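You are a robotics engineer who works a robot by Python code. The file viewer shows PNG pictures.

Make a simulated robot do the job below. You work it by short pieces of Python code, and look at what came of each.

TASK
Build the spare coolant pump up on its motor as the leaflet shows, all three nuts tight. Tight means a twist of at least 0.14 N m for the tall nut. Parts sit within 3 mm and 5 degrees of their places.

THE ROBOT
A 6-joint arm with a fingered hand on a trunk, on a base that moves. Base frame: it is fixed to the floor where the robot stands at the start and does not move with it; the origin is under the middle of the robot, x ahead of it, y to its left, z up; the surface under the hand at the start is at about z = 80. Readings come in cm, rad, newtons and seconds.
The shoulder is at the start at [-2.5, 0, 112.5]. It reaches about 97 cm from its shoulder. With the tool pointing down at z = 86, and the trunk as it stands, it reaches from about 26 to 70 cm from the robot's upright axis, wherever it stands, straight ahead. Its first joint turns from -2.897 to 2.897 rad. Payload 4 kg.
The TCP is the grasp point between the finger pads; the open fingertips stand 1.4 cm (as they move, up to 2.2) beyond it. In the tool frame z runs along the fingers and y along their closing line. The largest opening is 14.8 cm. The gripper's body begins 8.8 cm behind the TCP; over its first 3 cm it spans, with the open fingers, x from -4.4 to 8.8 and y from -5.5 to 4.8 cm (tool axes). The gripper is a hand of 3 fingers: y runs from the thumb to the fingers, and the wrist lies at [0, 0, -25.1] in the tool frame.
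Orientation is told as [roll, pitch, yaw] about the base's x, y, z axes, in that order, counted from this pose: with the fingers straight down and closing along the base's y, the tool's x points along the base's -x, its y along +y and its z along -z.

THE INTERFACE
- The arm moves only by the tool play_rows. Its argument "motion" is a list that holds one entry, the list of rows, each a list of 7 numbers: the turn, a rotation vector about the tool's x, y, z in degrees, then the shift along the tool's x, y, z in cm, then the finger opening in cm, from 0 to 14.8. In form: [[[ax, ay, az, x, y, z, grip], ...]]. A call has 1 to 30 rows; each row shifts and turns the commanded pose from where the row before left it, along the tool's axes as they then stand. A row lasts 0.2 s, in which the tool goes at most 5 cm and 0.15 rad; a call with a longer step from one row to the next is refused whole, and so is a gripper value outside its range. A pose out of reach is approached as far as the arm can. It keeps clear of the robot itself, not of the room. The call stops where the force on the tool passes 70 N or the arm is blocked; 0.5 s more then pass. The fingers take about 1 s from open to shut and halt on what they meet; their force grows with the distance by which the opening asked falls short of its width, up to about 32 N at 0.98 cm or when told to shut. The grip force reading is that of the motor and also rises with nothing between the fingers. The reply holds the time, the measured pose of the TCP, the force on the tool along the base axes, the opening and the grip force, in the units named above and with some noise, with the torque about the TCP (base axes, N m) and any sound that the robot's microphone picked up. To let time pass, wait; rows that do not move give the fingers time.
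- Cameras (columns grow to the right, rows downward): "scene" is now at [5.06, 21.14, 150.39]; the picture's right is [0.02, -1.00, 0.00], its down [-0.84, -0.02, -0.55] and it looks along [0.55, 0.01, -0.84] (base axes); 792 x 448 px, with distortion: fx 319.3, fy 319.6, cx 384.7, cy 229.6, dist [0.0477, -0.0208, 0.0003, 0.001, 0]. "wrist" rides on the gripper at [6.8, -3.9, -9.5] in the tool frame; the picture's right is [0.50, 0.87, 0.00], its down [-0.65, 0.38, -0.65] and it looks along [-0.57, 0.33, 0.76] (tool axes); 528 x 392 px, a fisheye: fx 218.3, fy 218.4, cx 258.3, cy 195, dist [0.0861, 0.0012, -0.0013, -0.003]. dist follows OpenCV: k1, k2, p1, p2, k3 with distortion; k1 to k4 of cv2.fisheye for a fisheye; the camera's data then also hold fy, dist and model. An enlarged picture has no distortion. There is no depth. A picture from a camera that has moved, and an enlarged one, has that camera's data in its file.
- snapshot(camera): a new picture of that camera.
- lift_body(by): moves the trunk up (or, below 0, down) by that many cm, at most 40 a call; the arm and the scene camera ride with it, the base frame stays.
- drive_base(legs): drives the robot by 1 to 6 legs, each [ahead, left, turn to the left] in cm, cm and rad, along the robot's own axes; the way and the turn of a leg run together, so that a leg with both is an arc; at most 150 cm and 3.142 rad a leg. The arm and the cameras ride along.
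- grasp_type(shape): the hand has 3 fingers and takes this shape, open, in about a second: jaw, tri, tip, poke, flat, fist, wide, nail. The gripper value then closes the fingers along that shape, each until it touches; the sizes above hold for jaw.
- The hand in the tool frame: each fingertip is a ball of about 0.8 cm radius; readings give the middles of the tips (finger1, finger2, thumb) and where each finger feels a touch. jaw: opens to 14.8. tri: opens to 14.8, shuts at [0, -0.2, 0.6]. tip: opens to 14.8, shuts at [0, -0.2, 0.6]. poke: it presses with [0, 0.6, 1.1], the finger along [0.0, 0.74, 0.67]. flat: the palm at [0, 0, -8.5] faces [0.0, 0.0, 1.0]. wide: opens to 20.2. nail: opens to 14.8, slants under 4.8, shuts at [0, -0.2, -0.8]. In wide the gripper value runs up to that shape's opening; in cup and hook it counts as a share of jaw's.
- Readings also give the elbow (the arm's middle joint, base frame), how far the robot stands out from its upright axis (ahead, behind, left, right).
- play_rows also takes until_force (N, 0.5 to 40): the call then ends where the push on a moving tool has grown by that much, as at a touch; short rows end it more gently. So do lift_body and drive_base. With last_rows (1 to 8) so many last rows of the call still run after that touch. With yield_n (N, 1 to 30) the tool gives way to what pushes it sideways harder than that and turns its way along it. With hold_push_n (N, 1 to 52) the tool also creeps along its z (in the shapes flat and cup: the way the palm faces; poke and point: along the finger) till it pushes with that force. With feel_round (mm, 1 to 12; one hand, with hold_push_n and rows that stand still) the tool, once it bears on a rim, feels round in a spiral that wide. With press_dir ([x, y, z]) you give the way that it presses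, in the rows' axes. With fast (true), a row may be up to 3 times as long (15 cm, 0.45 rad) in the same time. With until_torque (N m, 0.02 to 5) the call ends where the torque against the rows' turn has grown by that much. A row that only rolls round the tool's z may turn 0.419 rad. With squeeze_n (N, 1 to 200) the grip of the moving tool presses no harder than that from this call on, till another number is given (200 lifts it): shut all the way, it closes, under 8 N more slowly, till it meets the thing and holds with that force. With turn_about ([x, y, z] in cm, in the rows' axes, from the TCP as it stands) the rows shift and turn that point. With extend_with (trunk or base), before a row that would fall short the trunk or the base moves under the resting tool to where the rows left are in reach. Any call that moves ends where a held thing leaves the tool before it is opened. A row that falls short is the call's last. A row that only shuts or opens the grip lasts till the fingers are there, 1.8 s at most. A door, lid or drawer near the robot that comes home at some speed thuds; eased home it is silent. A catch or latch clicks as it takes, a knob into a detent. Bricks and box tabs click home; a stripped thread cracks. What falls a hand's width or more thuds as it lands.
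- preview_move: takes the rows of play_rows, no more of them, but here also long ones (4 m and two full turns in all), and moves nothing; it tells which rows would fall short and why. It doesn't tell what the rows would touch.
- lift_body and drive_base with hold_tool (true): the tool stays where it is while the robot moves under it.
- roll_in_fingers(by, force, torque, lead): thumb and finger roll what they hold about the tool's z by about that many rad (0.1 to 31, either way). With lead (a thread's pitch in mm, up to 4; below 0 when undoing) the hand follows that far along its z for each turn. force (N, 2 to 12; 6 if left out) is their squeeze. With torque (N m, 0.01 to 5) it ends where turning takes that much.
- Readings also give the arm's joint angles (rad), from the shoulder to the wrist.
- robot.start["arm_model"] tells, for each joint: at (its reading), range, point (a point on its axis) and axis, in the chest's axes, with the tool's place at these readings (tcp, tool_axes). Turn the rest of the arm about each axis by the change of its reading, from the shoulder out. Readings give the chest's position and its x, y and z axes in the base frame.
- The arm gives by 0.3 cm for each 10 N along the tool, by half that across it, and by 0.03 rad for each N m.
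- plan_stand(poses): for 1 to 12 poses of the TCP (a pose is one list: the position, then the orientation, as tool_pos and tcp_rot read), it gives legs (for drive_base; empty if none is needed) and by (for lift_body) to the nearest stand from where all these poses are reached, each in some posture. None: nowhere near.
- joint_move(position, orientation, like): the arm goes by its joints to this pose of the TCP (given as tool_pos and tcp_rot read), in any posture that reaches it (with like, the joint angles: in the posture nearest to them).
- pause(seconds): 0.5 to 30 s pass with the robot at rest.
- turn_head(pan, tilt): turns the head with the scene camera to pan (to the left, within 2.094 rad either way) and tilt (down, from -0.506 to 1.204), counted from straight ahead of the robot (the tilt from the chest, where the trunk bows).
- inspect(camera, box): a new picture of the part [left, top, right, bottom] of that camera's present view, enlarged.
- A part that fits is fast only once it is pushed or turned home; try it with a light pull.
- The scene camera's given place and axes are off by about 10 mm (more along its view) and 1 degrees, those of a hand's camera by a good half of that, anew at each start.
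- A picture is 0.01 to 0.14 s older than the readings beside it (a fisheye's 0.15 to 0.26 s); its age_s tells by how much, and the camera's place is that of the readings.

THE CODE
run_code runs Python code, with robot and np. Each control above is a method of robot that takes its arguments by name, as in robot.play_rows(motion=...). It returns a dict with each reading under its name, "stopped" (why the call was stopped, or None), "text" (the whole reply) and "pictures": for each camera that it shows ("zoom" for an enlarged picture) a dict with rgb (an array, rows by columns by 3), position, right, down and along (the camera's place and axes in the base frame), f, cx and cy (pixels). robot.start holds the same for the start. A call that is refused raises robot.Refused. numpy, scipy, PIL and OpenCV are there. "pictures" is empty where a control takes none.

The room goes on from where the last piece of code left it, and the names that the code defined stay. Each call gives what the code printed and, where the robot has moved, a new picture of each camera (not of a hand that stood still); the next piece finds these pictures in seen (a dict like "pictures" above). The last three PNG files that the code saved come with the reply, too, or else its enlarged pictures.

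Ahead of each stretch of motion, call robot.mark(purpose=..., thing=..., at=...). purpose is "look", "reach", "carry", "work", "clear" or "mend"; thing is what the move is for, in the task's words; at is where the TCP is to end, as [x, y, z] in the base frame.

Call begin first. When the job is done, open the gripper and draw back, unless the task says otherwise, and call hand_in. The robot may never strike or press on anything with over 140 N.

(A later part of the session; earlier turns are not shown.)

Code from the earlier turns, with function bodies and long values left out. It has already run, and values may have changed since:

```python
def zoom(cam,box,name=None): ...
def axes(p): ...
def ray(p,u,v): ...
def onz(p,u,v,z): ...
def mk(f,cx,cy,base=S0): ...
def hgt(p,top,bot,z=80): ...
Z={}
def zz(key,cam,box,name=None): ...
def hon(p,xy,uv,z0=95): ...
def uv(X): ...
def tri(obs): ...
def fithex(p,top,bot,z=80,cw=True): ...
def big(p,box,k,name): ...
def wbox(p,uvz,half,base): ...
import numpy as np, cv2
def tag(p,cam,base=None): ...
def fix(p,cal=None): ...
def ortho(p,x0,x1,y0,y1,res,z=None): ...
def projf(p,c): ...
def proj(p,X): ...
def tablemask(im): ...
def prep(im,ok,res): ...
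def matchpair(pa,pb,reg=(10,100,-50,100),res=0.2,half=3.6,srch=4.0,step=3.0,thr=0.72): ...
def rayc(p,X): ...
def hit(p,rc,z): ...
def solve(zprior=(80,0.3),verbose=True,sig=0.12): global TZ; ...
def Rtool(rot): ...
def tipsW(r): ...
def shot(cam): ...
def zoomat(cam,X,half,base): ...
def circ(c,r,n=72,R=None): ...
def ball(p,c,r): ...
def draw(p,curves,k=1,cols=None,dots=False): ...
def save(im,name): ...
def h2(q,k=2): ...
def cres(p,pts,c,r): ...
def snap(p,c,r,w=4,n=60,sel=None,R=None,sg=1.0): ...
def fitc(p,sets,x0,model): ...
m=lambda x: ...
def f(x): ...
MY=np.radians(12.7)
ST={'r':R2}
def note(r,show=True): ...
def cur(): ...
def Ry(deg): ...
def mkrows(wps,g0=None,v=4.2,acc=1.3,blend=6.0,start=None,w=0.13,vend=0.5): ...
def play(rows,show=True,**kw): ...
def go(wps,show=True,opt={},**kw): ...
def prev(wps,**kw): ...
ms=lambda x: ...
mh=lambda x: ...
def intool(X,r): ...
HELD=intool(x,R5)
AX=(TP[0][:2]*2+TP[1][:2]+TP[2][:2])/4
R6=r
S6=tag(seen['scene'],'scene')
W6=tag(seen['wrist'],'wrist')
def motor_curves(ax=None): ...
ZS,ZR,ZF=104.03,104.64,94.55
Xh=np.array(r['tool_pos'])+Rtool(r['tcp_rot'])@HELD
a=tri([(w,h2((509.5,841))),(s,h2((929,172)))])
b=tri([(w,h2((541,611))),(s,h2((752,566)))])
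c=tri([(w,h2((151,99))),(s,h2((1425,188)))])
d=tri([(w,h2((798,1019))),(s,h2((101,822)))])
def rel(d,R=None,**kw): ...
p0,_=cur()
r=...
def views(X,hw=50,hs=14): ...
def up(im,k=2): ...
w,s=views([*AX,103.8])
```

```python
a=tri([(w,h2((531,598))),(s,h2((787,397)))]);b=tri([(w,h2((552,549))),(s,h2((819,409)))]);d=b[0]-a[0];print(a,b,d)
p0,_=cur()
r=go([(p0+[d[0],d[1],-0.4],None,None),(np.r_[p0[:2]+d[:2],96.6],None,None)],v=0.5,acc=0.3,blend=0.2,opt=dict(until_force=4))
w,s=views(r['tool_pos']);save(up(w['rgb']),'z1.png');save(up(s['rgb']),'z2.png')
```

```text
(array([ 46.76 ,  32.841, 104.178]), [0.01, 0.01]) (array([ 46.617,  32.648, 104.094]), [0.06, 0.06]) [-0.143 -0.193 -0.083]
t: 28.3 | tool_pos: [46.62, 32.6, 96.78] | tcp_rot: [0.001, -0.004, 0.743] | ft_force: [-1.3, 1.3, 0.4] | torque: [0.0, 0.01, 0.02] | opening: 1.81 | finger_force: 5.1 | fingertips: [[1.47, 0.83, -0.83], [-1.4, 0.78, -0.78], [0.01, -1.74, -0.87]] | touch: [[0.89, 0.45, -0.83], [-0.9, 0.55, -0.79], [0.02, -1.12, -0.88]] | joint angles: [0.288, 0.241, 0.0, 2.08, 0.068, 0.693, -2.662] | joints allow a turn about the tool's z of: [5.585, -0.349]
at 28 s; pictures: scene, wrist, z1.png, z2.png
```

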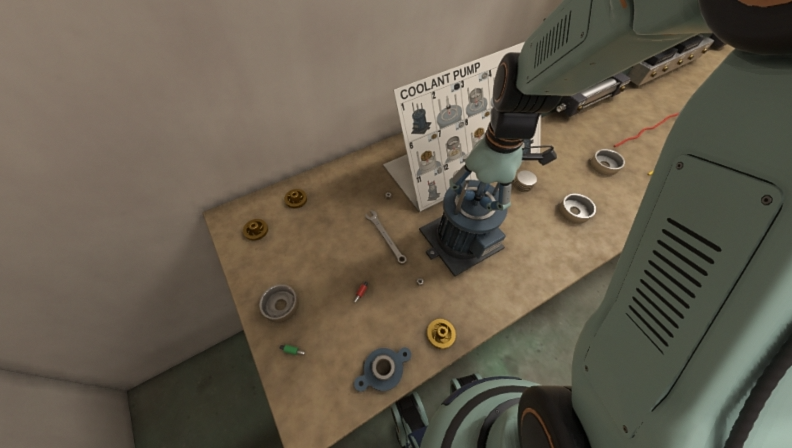

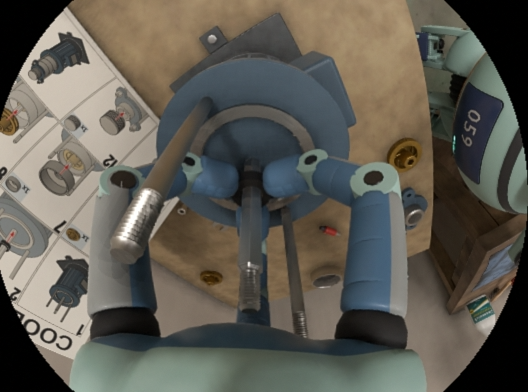

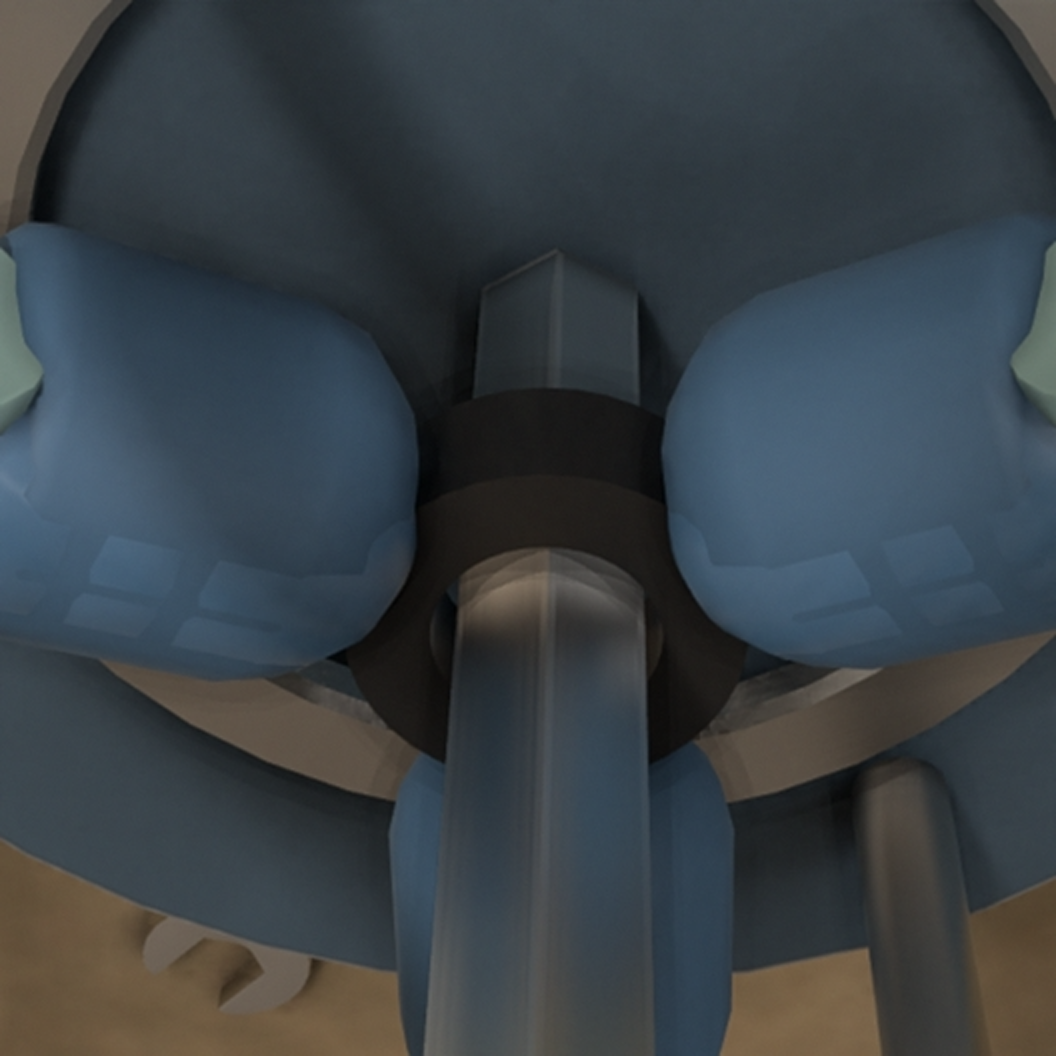

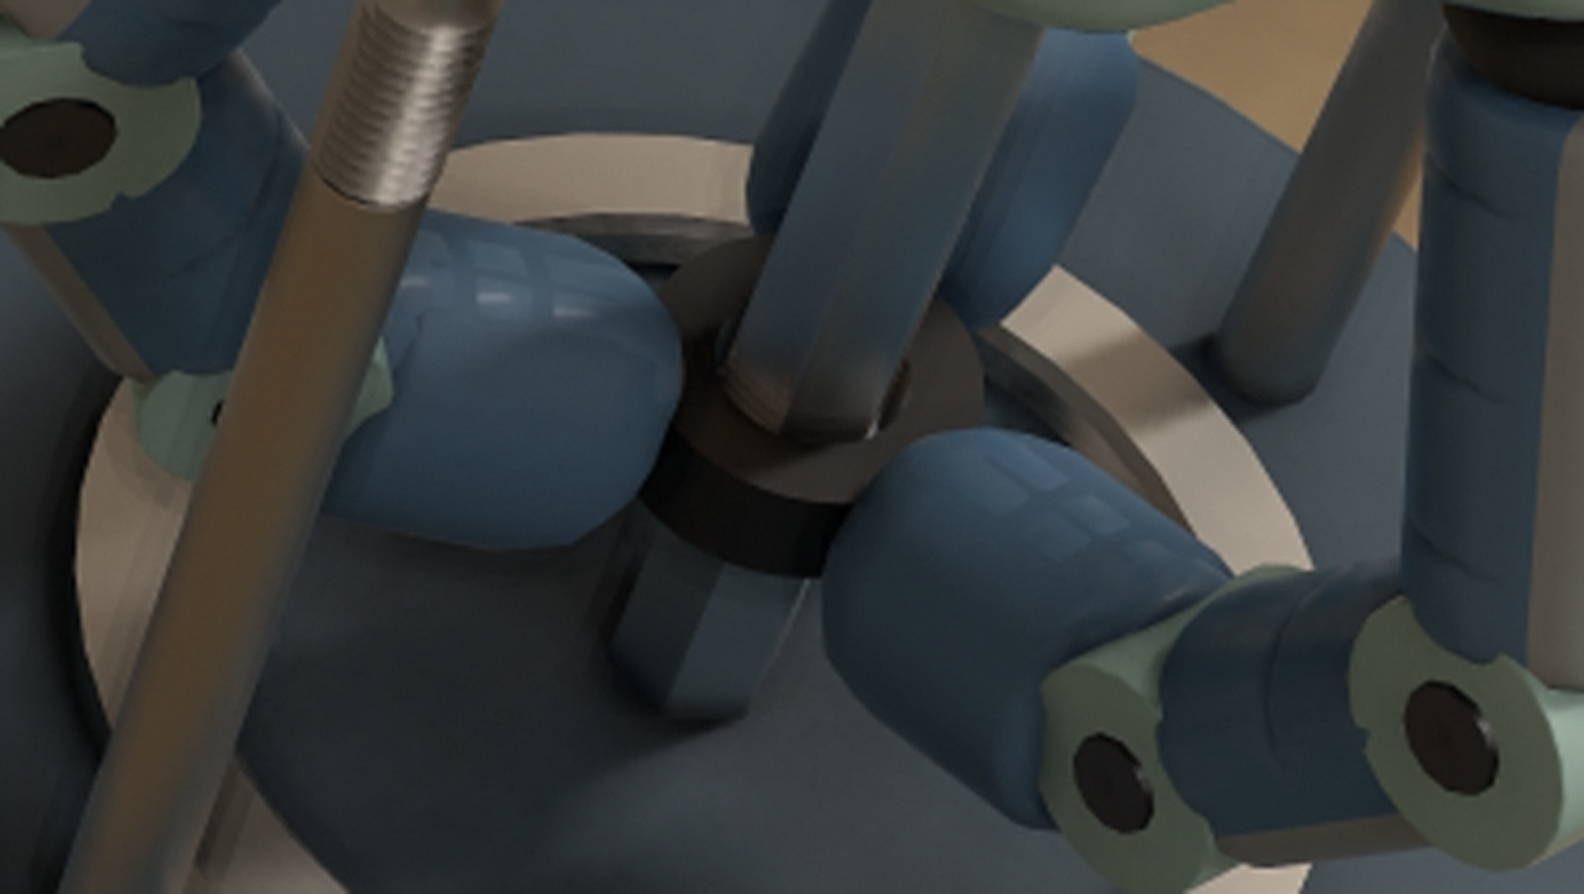

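```python
r=play([[0,0,0,0,0,0.3,0]]*2,until_force=4,show=False)
robot.mark(purpose="clear",thing="seal ring",at=[46.6,32.6,108])
r=play([[0,0,0,0,0,0,3.2]])
w,s=views([*AX,95.3]);save(np.hstack([w['rgb'][:447],s['rgb']]),'z1.png')
```

```text
t: 30.1 | tool_pos: [46.72, 32.46, 96.12] | tcp_rot: [0.003, -0.004, 0.743] | ft_force: [-0.9, 0.3, 0.6] | mean force: [0.22, 1.07, 0.18] | torque: [0.0, 0.03, 0.02] | opening: 3.02 | finger_force: 0.0 | fingertips: [[2.14, 1.21, -0.82], [-2.19, 1.28, -0.77], [-0.04, -2.41, -0.81]] | joint angles: [0.29, 0.251, 0.0, 2.087, 0.07, 0.677, -2.665] | joints allow a turn about the tool's z of: [5.585, -0.349]
at 30 s; pictures: scene, wrist, z1.png
```

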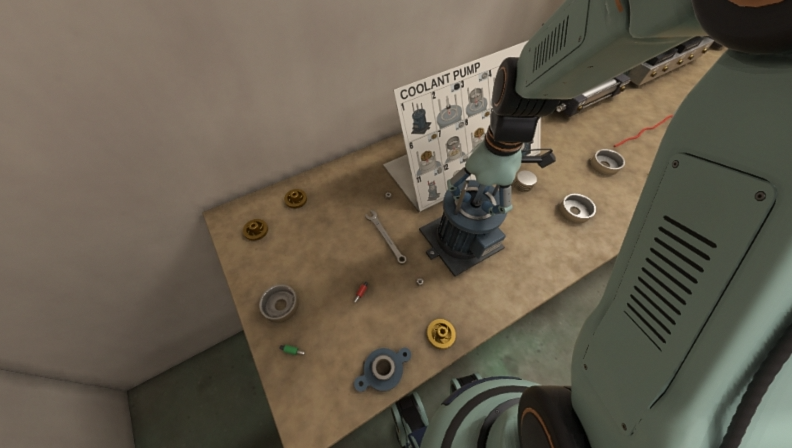

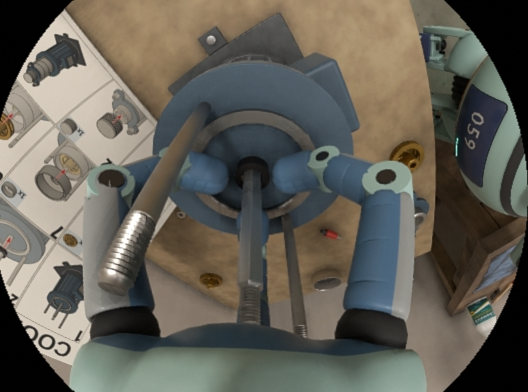

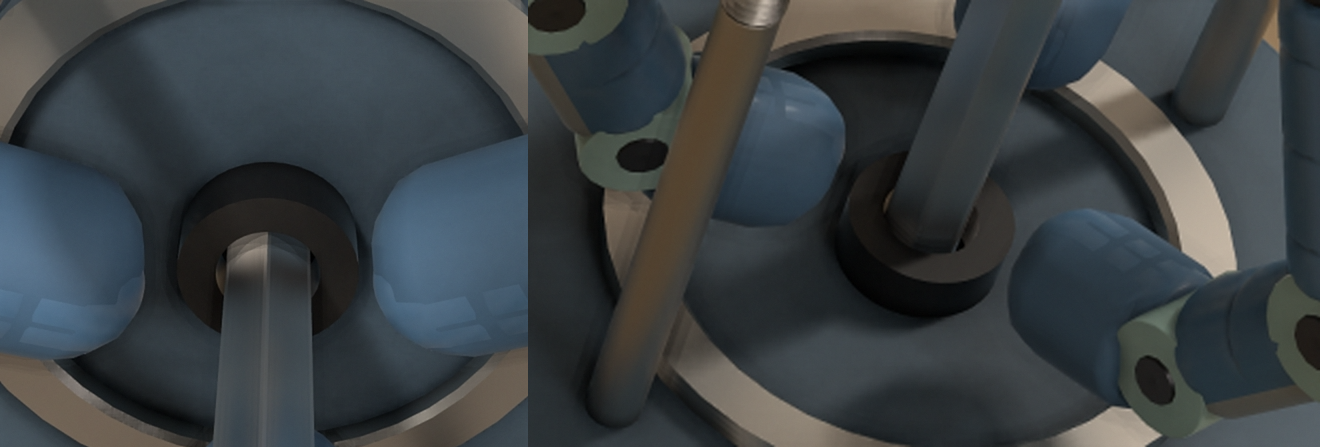

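```python
AX=np.array([46.65,32.66])
robot.mark(purpose="reach",thing="bowl 1",at=[42.95,77.3,82.2])
p0,_=cur()
r=go([([p0[0],p0[1],111.5],None,3.6),([44,58,108],None,14.8),([42.95,77.3,97],None,14.8),([42.95,77.3,88],Ry(42.7),14.8)],blend=4,acc=1.0)
r=note(robot.grasp_type(shape='tri'));ST['g']=14.8
W7=shot('wrist');Z['w7']=zoomat('wrist',[42.95,77.3,81.3],62,W7)
mb=lambda x:[([x[0],x[1],x[2]+2.7],3.79),([x[0],x[1],x[2]+2.6],3.4),([x[0],x[1],x[2]+.3],3.79),([x[0],x[1],x[2]+.25],1.3)]
p=fix(Z['w7']);save(draw(p,[circ(*c) for c in mb([42.95,77.3,80])],k=2),'z1.png')
```

```text
t: 34.6 | tool_pos: [42.77, 77.31, 87.95] | tcp_rot: [0.003, -0.002, 0.743] | ft_force: [-0.1, -0.5, 0.9] | torque: [-0.05, -0.02, -0.05] | opening: 14.77 | finger_force: 0.0 | fingertips: [[7.08, 4.11, 0.66], [-7.11, 4.08, 0.58], [0.04, -8.22, 0.66]] | joint angles: [-0.75, 0.576, 0.0, 1.864, -0.155, 0.606, -1.452] | joints allow a turn about the tool's z of: [4.363, -1.571]
t: 35.5 | tool_pos: [42.77, 77.31, 87.98] | tcp_rot: [-0.002, 0.003, 0.743] | ft_force: [0.2, 0.5, 0.0] | torque: [0.0, -0.05, 0.0] | opening: 14.77 | finger_force: 0.0 | fingertips: [[7.08, 4.11, 0.66], [-7.11, 4.08, 0.58], [0.04, -8.22, 0.66]] | joint angles: [-0.752, 0.579, 0.0, 1.857, -0.161, 0.616, -1.445]
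at 36 s; pictures: scene, wrist, z1.png
```

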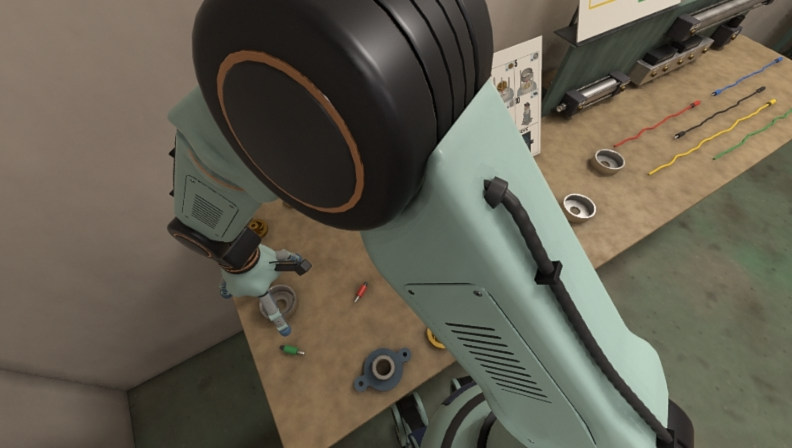

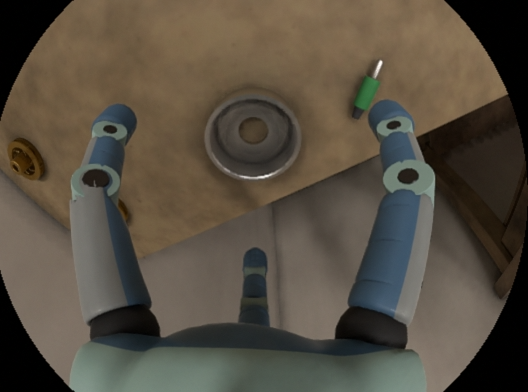

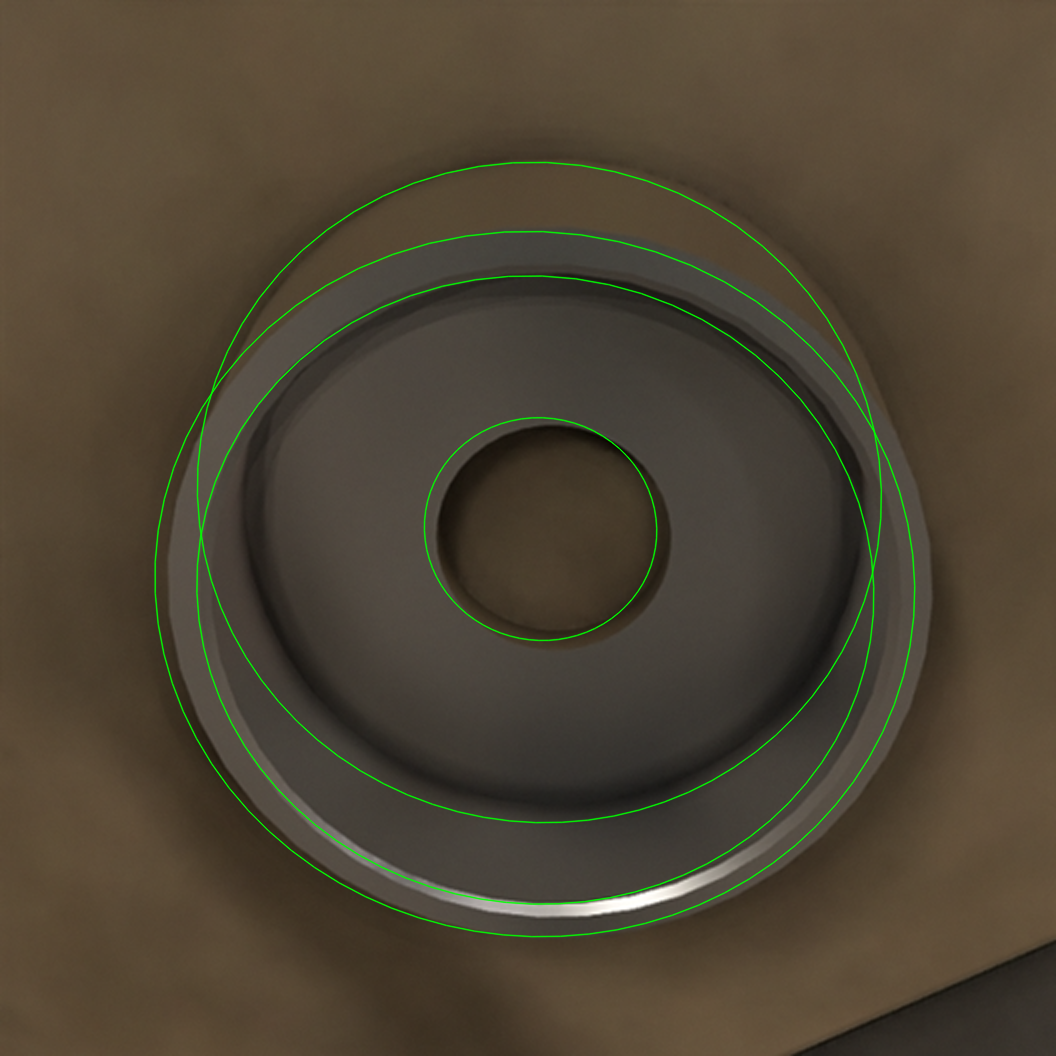

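```python
def autofit(p,model,x0,use=None,ws=(9,5,3),sels=None,n=60):
    x=np.array(x0,float)
    mm=(lambda x:[model(x)[i] for i in use]) if use else model
    for w_ in ws:
        sets=[snap(p,*c,w=w_,n=n,sel=(sels[i] if sels else None)) for i,c in enumerate(mm(x))]
        x,e=fitc(p,sets,x,mm)
    return x,e,sets
x,e,_=autofit(p,lambda x:mb([x[0],x[1],80]),[42.81,77.35],use=[0],ws=(4,3));print(x,e)
r=go([([x[0],x[1],82.2],Ry(42.7),9.4)],v=2.0,acc=0.7,show=False)
r=play([[0,0,0,0,0,0,0]],squeeze_n=12)
robot.mark(purpose="carry",thing="bowl 1",at=[*AX,96.2])
r=rel([0,0,4],v=1.5,acc=0.7)
```

```text
[42.8   77.322] 1.0289971695174973
t: 38.6 | tool_pos: [42.87, 77.37, 82.26] | tcp_rot: [0.004, -0.003, 0.745] | ft_force: [0.2, 0.3, 0.7] | mean force: [-0.08, 0.22, -0.35] | torque: [0.01, 0.0, 0.01] | opening: 7.02 | finger_force: 11.8 | fingertips: [[3.7, 2.2, 0.59], [-3.59, 2.12, 0.59], [0.03, -4.38, 0.58]] | touch: [[3.32, 1.77, 0.64], [-3.27, 1.79, 0.61], [0.12, -3.85, 0.5]] | joint angles: [-0.738, 0.698, 0.0, 1.852, -0.182, 0.496, -1.431] | joints allow a turn about the tool's z of: [4.363, -1.571]
t: 40.0 | tool_pos: [42.75, 77.5, 86.29] | tcp_rot: [0.004, -0.003, 0.745] | ft_force: [0.3, -0.3, -3.5] | torque: [-0.02, 0.0, -0.02] | opening: 6.98 | finger_force: 12.1 | fingertips: [[3.7, 2.2, 0.59], [-3.59, 1.99, 0.64], [0.03, -4.38, 0.58]] | touch: [[3.24, 1.74, 0.54], [-3.23, 1.78, 0.6], [0.17, -3.85, 0.6]] | joint angles: [-0.75, 0.613, 0.0, 1.864, -0.162, 0.571, -1.443] | joints allow a turn about the tool's z of: [4.363, -1.571]
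at 40 s; pictures: scene, wrist
```

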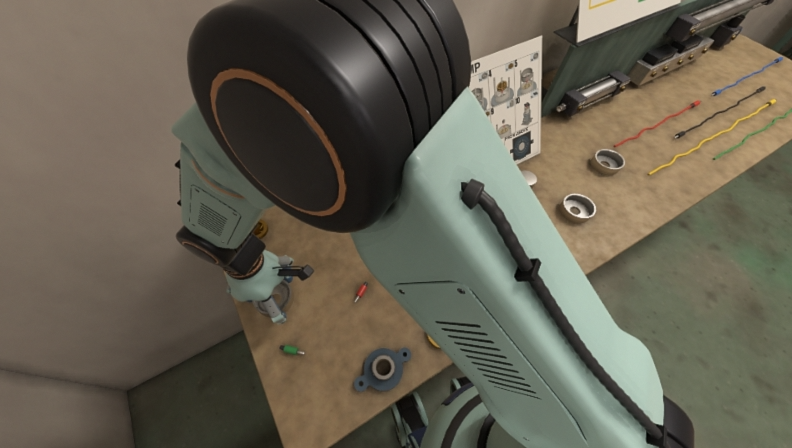

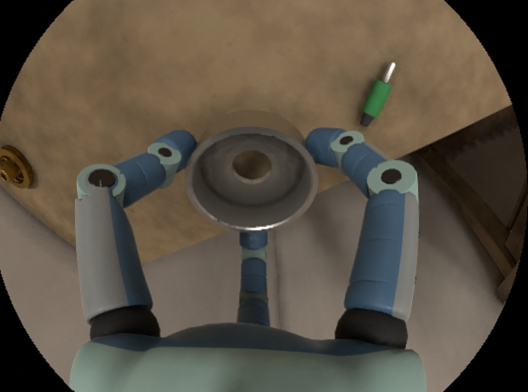

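```python
def held_bowl(r,zb=-2.25):
    W=shot('wrist');p=fix(zoomat('wrist',r['tool_pos'],80,W));X0=np.array(r['tool_pos'])+[0,0,zb]
    x,e,sets=autofit(p,mb,X0,use=[0,3],ws=(12,6,3))
    return intool(x,r),e,draw(p,[circ(*c) for c in mb(x)],k=2)
HELD,e,im=held_bowl(r);print(HELD,e);save(im,'z1.png')
```

```text
[ 0.002 -0.048  2.489] 1.1519460156528263
at 40 s; pictures: z1.png
```

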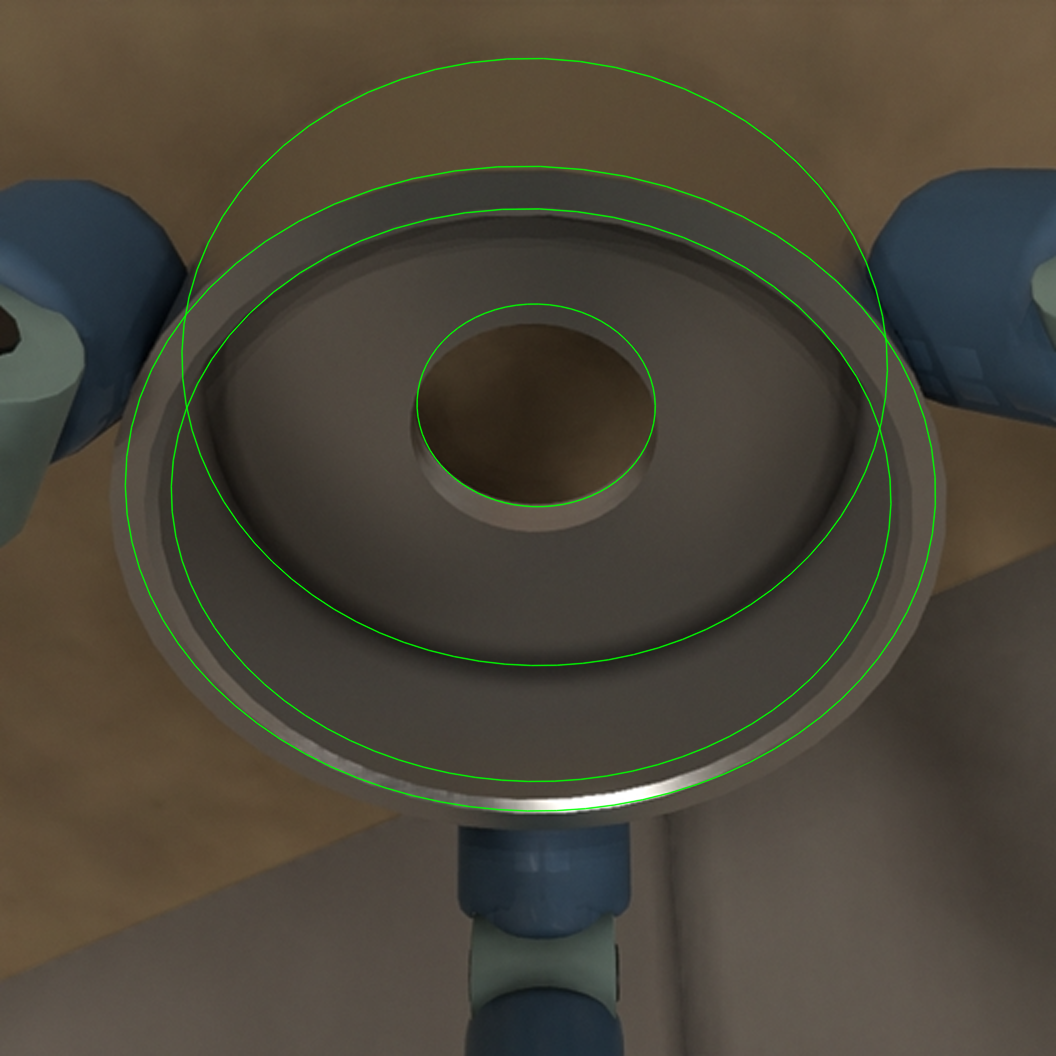

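```python
W=shot('wrist');p=fix(zoomat('wrist',r['tool_pos'],80,W))
m=lambda x:[([x[0],x[1],x[2]+2.7],3.79),([x[3],x[4],x[5]],1.3)]
x,e=fitc(p,[[h2(q) for q in [(110,495),(947,500),(530,168),(540,828),(230,730),(830,738)]],[h2(q) for q in [(410,428),(658,432),(534,323),(536,531)]]],[42.75,77.5,84,42.75,77.5,84.5],m)
print(intool(x[:3],r),intool(x[3:],r),e)
save(draw(p,[circ(*c) for c in m(x)],k=2),'z1.png')
mb=lambda x:[([x[0],x[1],x[2]+2.7],3.79),([x[0],x[1],x[2]+2.6],3.4),([x[0],x[1],x[2]+.3],3.79),([x[0],x[1],x[2]+.55],1.3)]
HELD=intool(x[:3],r)
```

```text
[ 0.133 -0.121  2.073] [ 0.11  -0.113  1.602] 0.31370176492984764
at 40 s; pictures: z1.png
```

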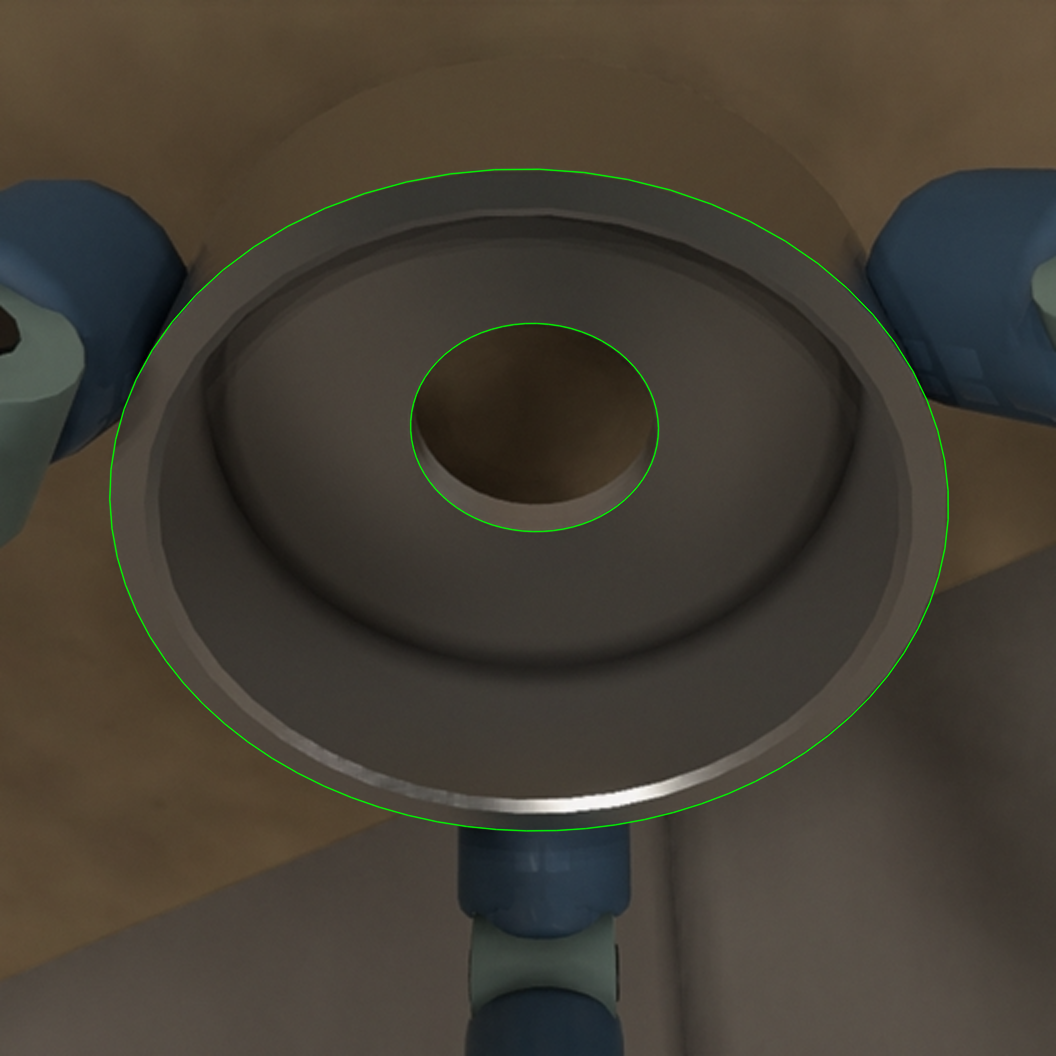

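```python
HELD=np.array([0.02,-0.04,2.26])
def T(z,yaw=42.7,ax=None): return np.r_[AX if ax is None else ax,z]-Ry(yaw)@HELD
p0,_=cur()
r=go([([43,74,103],None,None),([45,50,113],None,None),(T(110.5),Ry(42.7),None),(T(105.6),Ry(42.7),None)],acc=0.9,blend=5)
p0,_=cur();print('err',p0-T(105.6))
if np.linalg.norm((p0-T(105.6))[:2])<0.4:
    r=go([(T(104.8),Ry(42.7),None),(T(95.5),Ry(42.7),None)],v=0.5,acc=0.4,blend=.3,opt=dict(until_force=4));print('err',cur()[0]-T(95.5))
w,s=views([*AX,96.5],80,24);save(up(w['rgb']),'z1.png');save(up(s['rgb']),'z2.png')
```

```text
t: 44.3 | tool_pos: [46.83, 32.67, 107.95] | tcp_rot: [-0.001, -0.005, 0.745] | ft_force: [-0.2, 0.0, -1.9] | torque: [0.02, 0.01, 0.0] | opening: 6.99 | finger_force: 12.2 | fingertips: [[3.66, 2.07, 0.53], [-3.58, 2.08, 0.66], [0.03, -4.38, 0.58]] | touch: [[3.32, 1.88, 0.58], [-3.03, 1.84, 0.6], [0.19, -3.91, 0.54]] | joint angles: [0.291, 0.061, 0.0, 1.951, 0.049, 0.998, -2.642] | joints allow a turn about the tool's z of: [5.585, -0.349]
err [ 0.192 -0.033  0.09 ]
t: 49.1 | tool_pos: [46.59, 32.66, 97.62] | tcp_rot: [-0.006, 0.003, 0.742] | ft_force: [0.1, -1.1, -3.0] | torque: [-0.01, 0.02, -0.01] | opening: 6.96 | finger_force: 12.3 | fingertips: [[3.66, 2.07, 0.53], [-3.58, 2.08, 0.66], [0.03, -4.38, 0.58]] | touch: [[3.37, 1.79, 0.56], [-3.15, 1.79, 0.61], [0.14, -3.84, 0.51]] | joint angles: [0.281, 0.218, 0.0, 2.084, 0.047, 0.709, -2.641] | joints allow a turn about the tool's z of: [5.585, -0.349]
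err [-0.048 -0.043 -0.14 ]
at 49 s; pictures: scene, wrist, z1.png, z2.png
```

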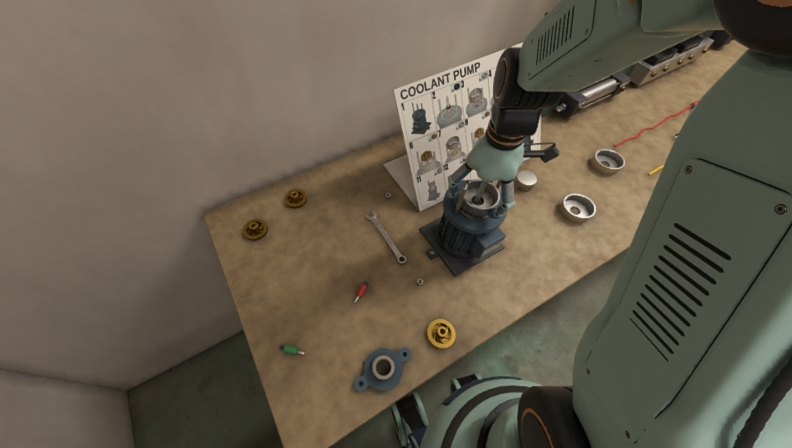

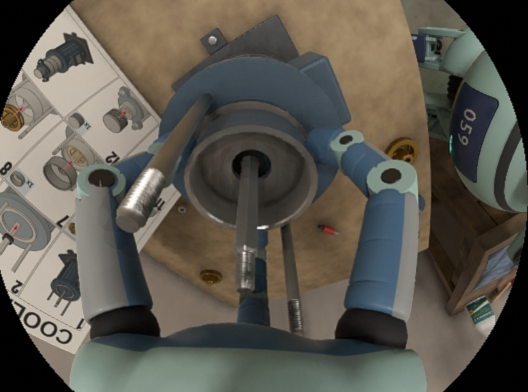

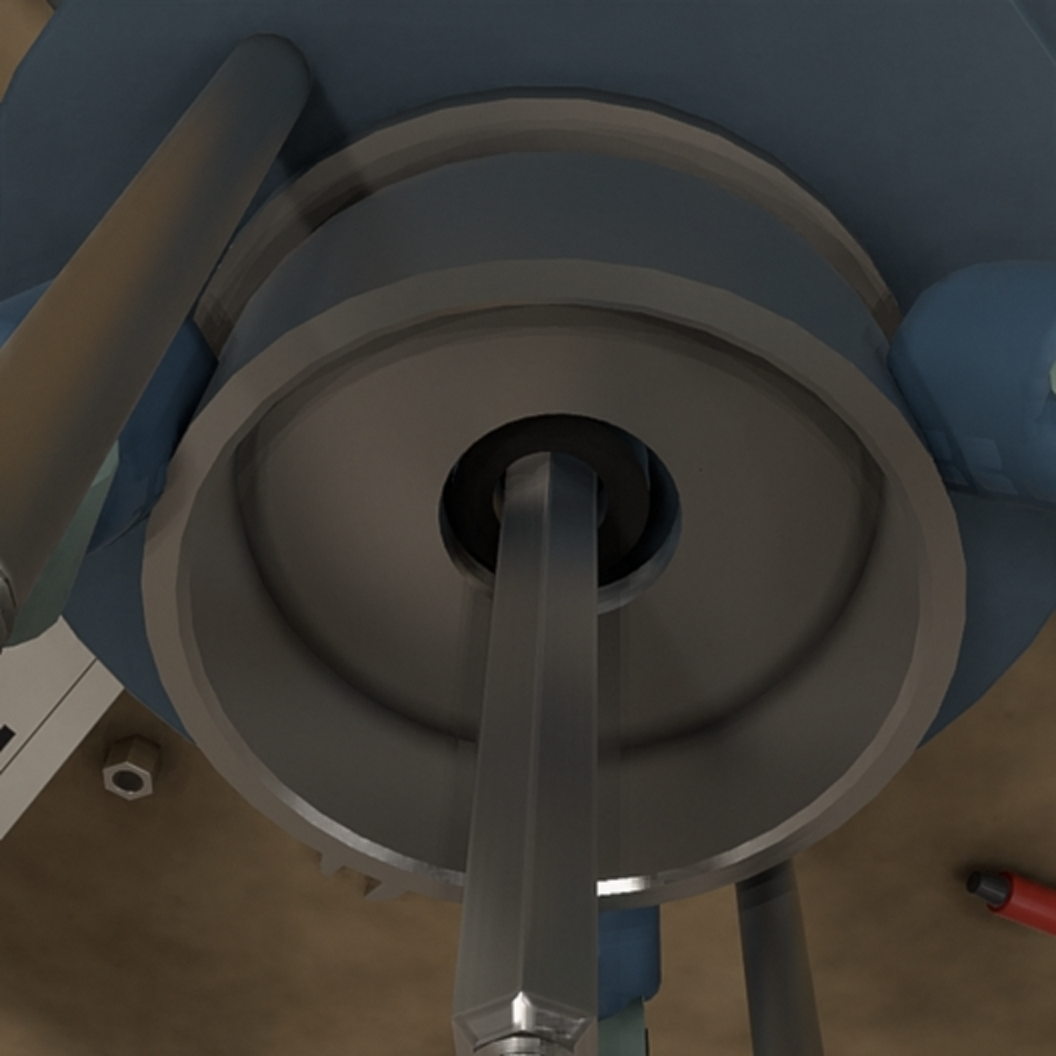

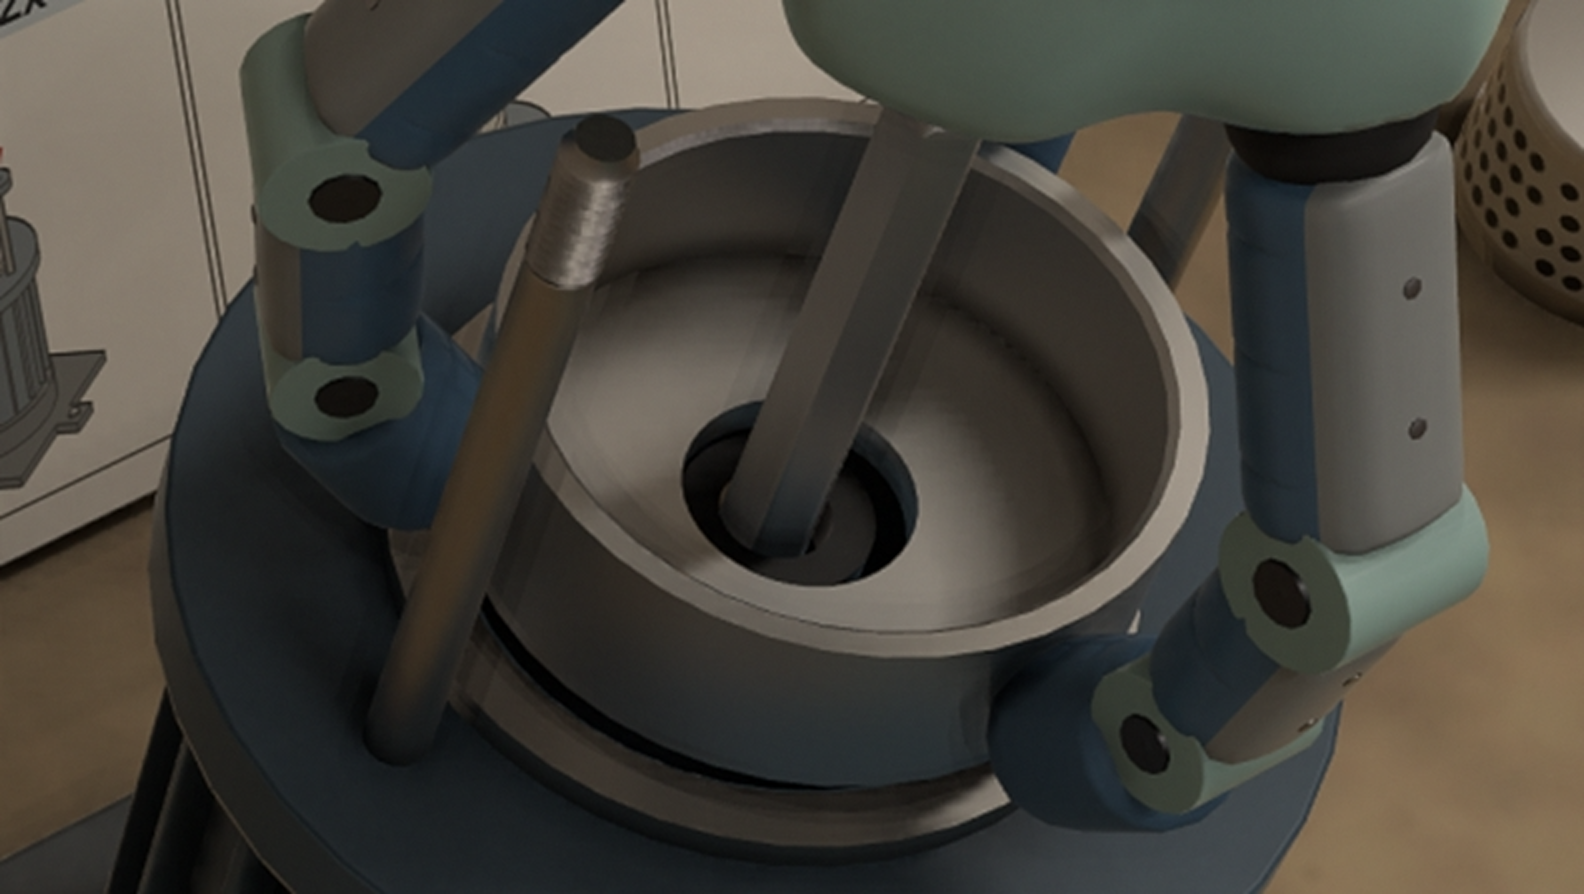

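```python
a=tri([(w,h2((560,512))),(s,h2((800,493)))]);print(a)
b=tri([(w,h2((550,498))),(s,h2((776,513)))]);print('seal top',b)
d=b[0][:2]-a[0][:2];print(d)
p0,_=cur()
r=go([(p0+[d[0],d[1],-0.2],None,None),(p0+[d[0],d[1],-1.5],None,None)],v=0.15,acc=0.15,blend=.1,opt=dict(until_force=6))
print('bowl bottom z',cur()[0][2]-HELD[2])
w,s=views([*AX,96.0],80,24);save(up(w['rgb']),'z1.png');save(up(s['rgb']),'z2.png')
```

```text
(array([46.409, 32.59 , 96.005]), [0.03, 0.03])
seal top (array([46.557, 32.678, 95.503]), [0.02, 0.02])
[0.147 0.088]
t: 51.4 | tool_pos: [46.75, 32.74, 96.98] | tcp_rot: [-0.006, 0.003, 0.742] | ft_force: [-0.2, 0.2, -1.6] | torque: [0.07, 0.03, -0.04] | opening: 6.96 | finger_force: 12.1 | fingertips: [[3.81, 2.24, 0.66], [-3.58, 2.08, 0.66], [0.03, -4.38, 0.58]] | touch: [[3.29, 1.86, 0.56], [-3.12, 1.85, 0.63], [0.06, -3.9, 0.59]] | joint angles: [0.278, 0.234, 0.0, 2.084, 0.049, 0.693, -2.639] | joints allow a turn about the tool's z of: [5.585, -0.349] | stopped in row 9: the force on the tool changed by as much as was asked; the commanded pose now lies on the row's line, as far along as the tool got
bowl bottom z 94.72
at 51 s; pictures: scene, wrist, z1.png, z2.png
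```

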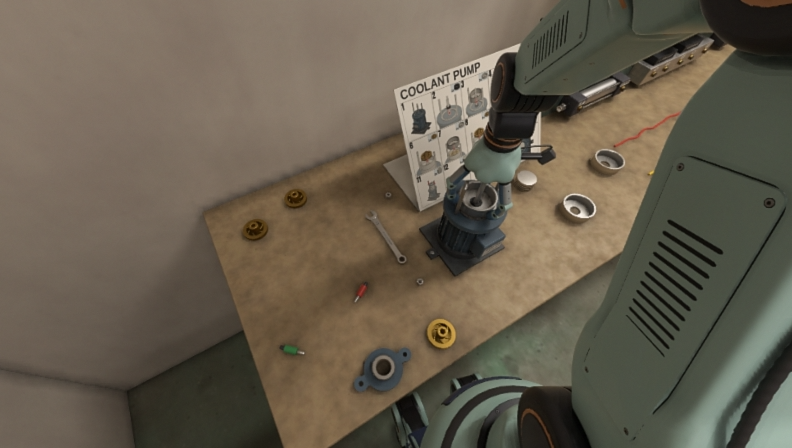

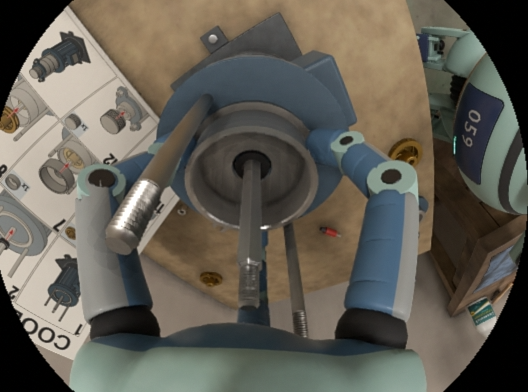

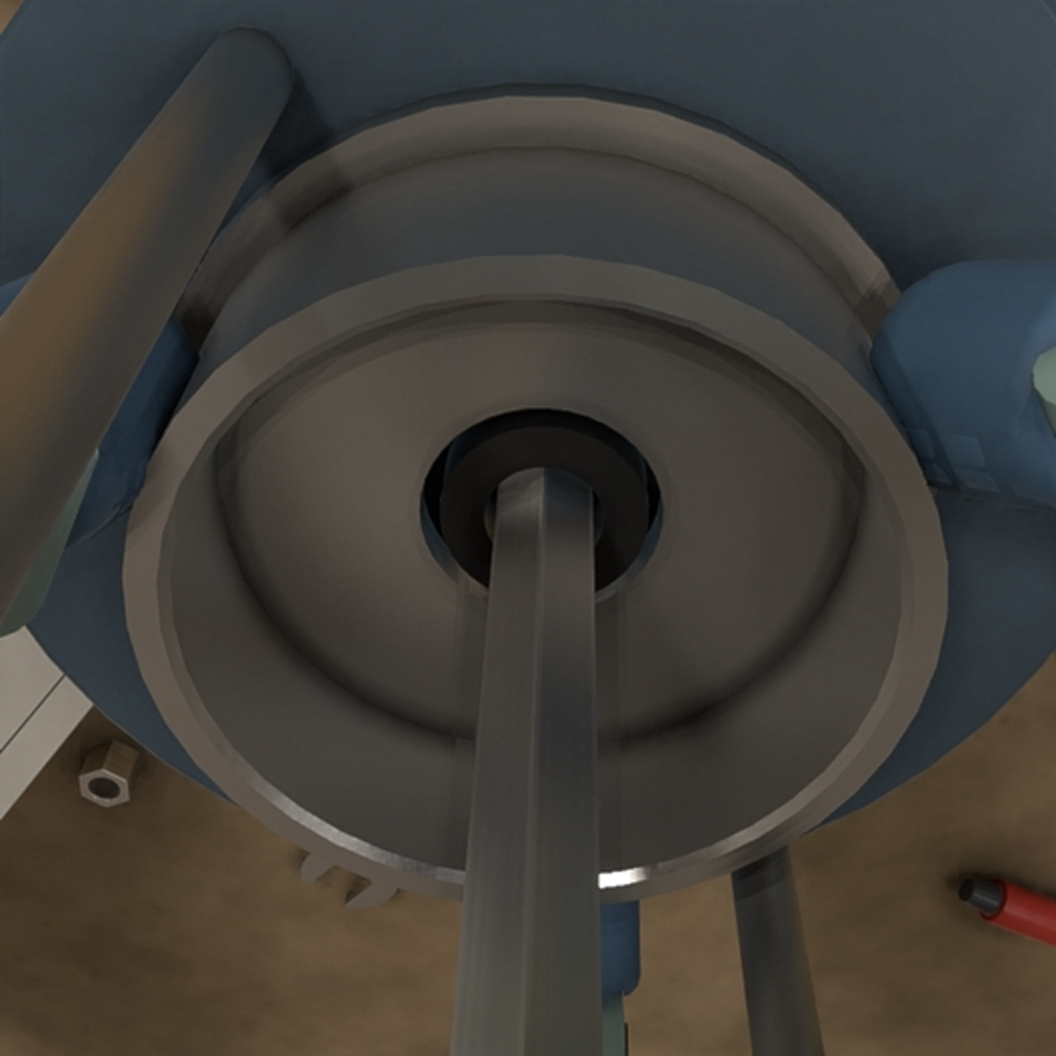

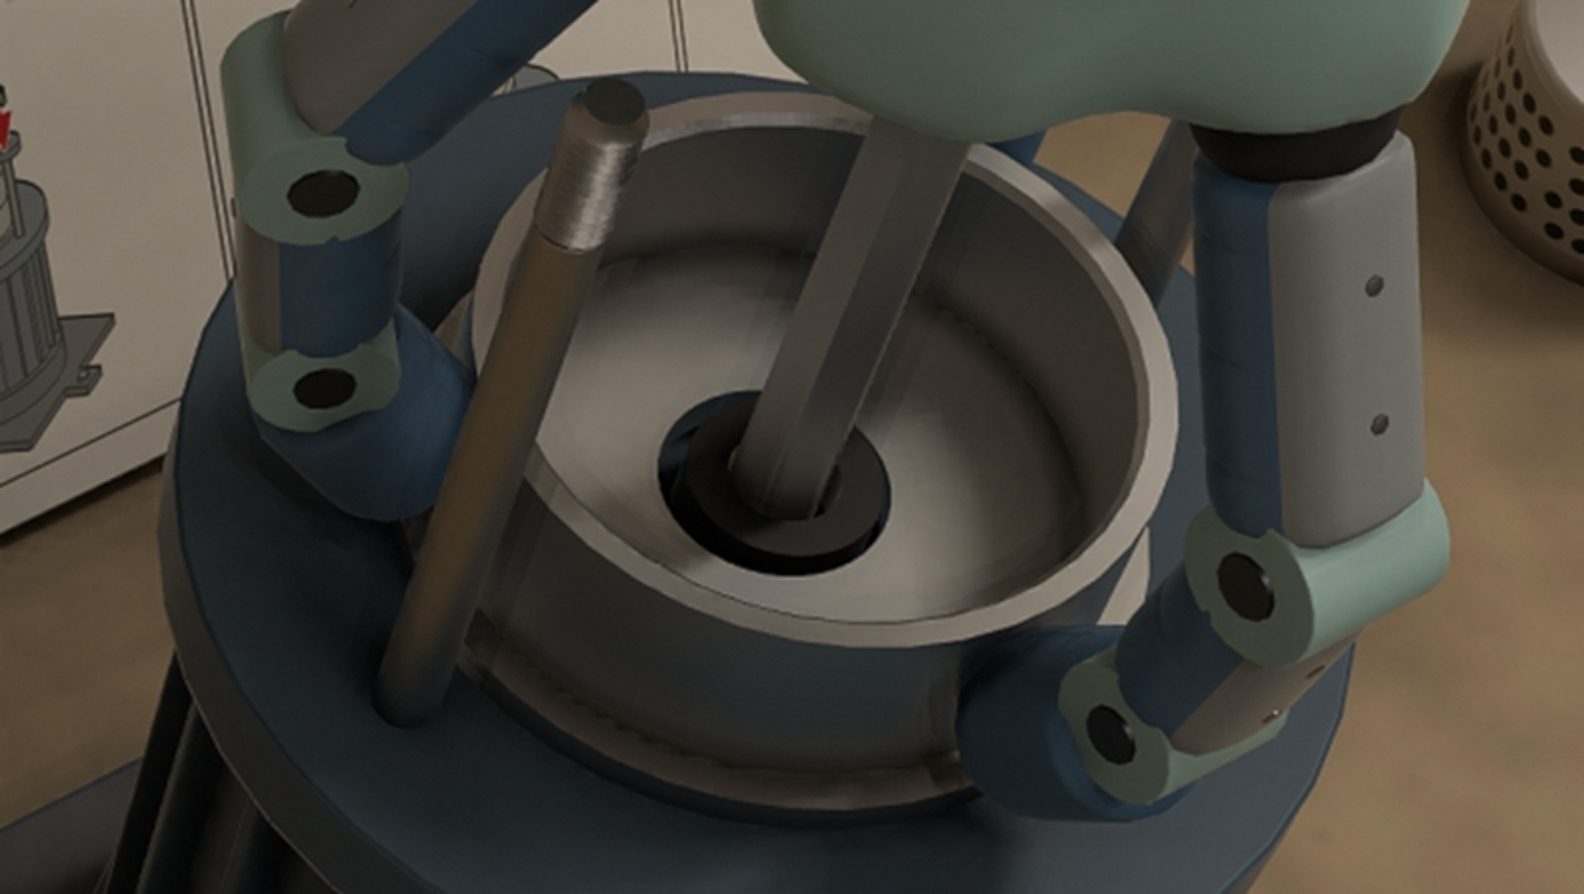

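```python
S8=shot('scene')
Z['i1']=zoomat('scene',[63.8,80.7,81.3],13,S8);Z['i2']=zoomat('scene',[70.6,69.8,81.3],13,S8)
save(up(Z['i1']['rgb']),'z1.png');save(up(Z['i2']['rgb']),'z2.png')
```

```text
at 51 s; pictures: z1.png, z2.png
```

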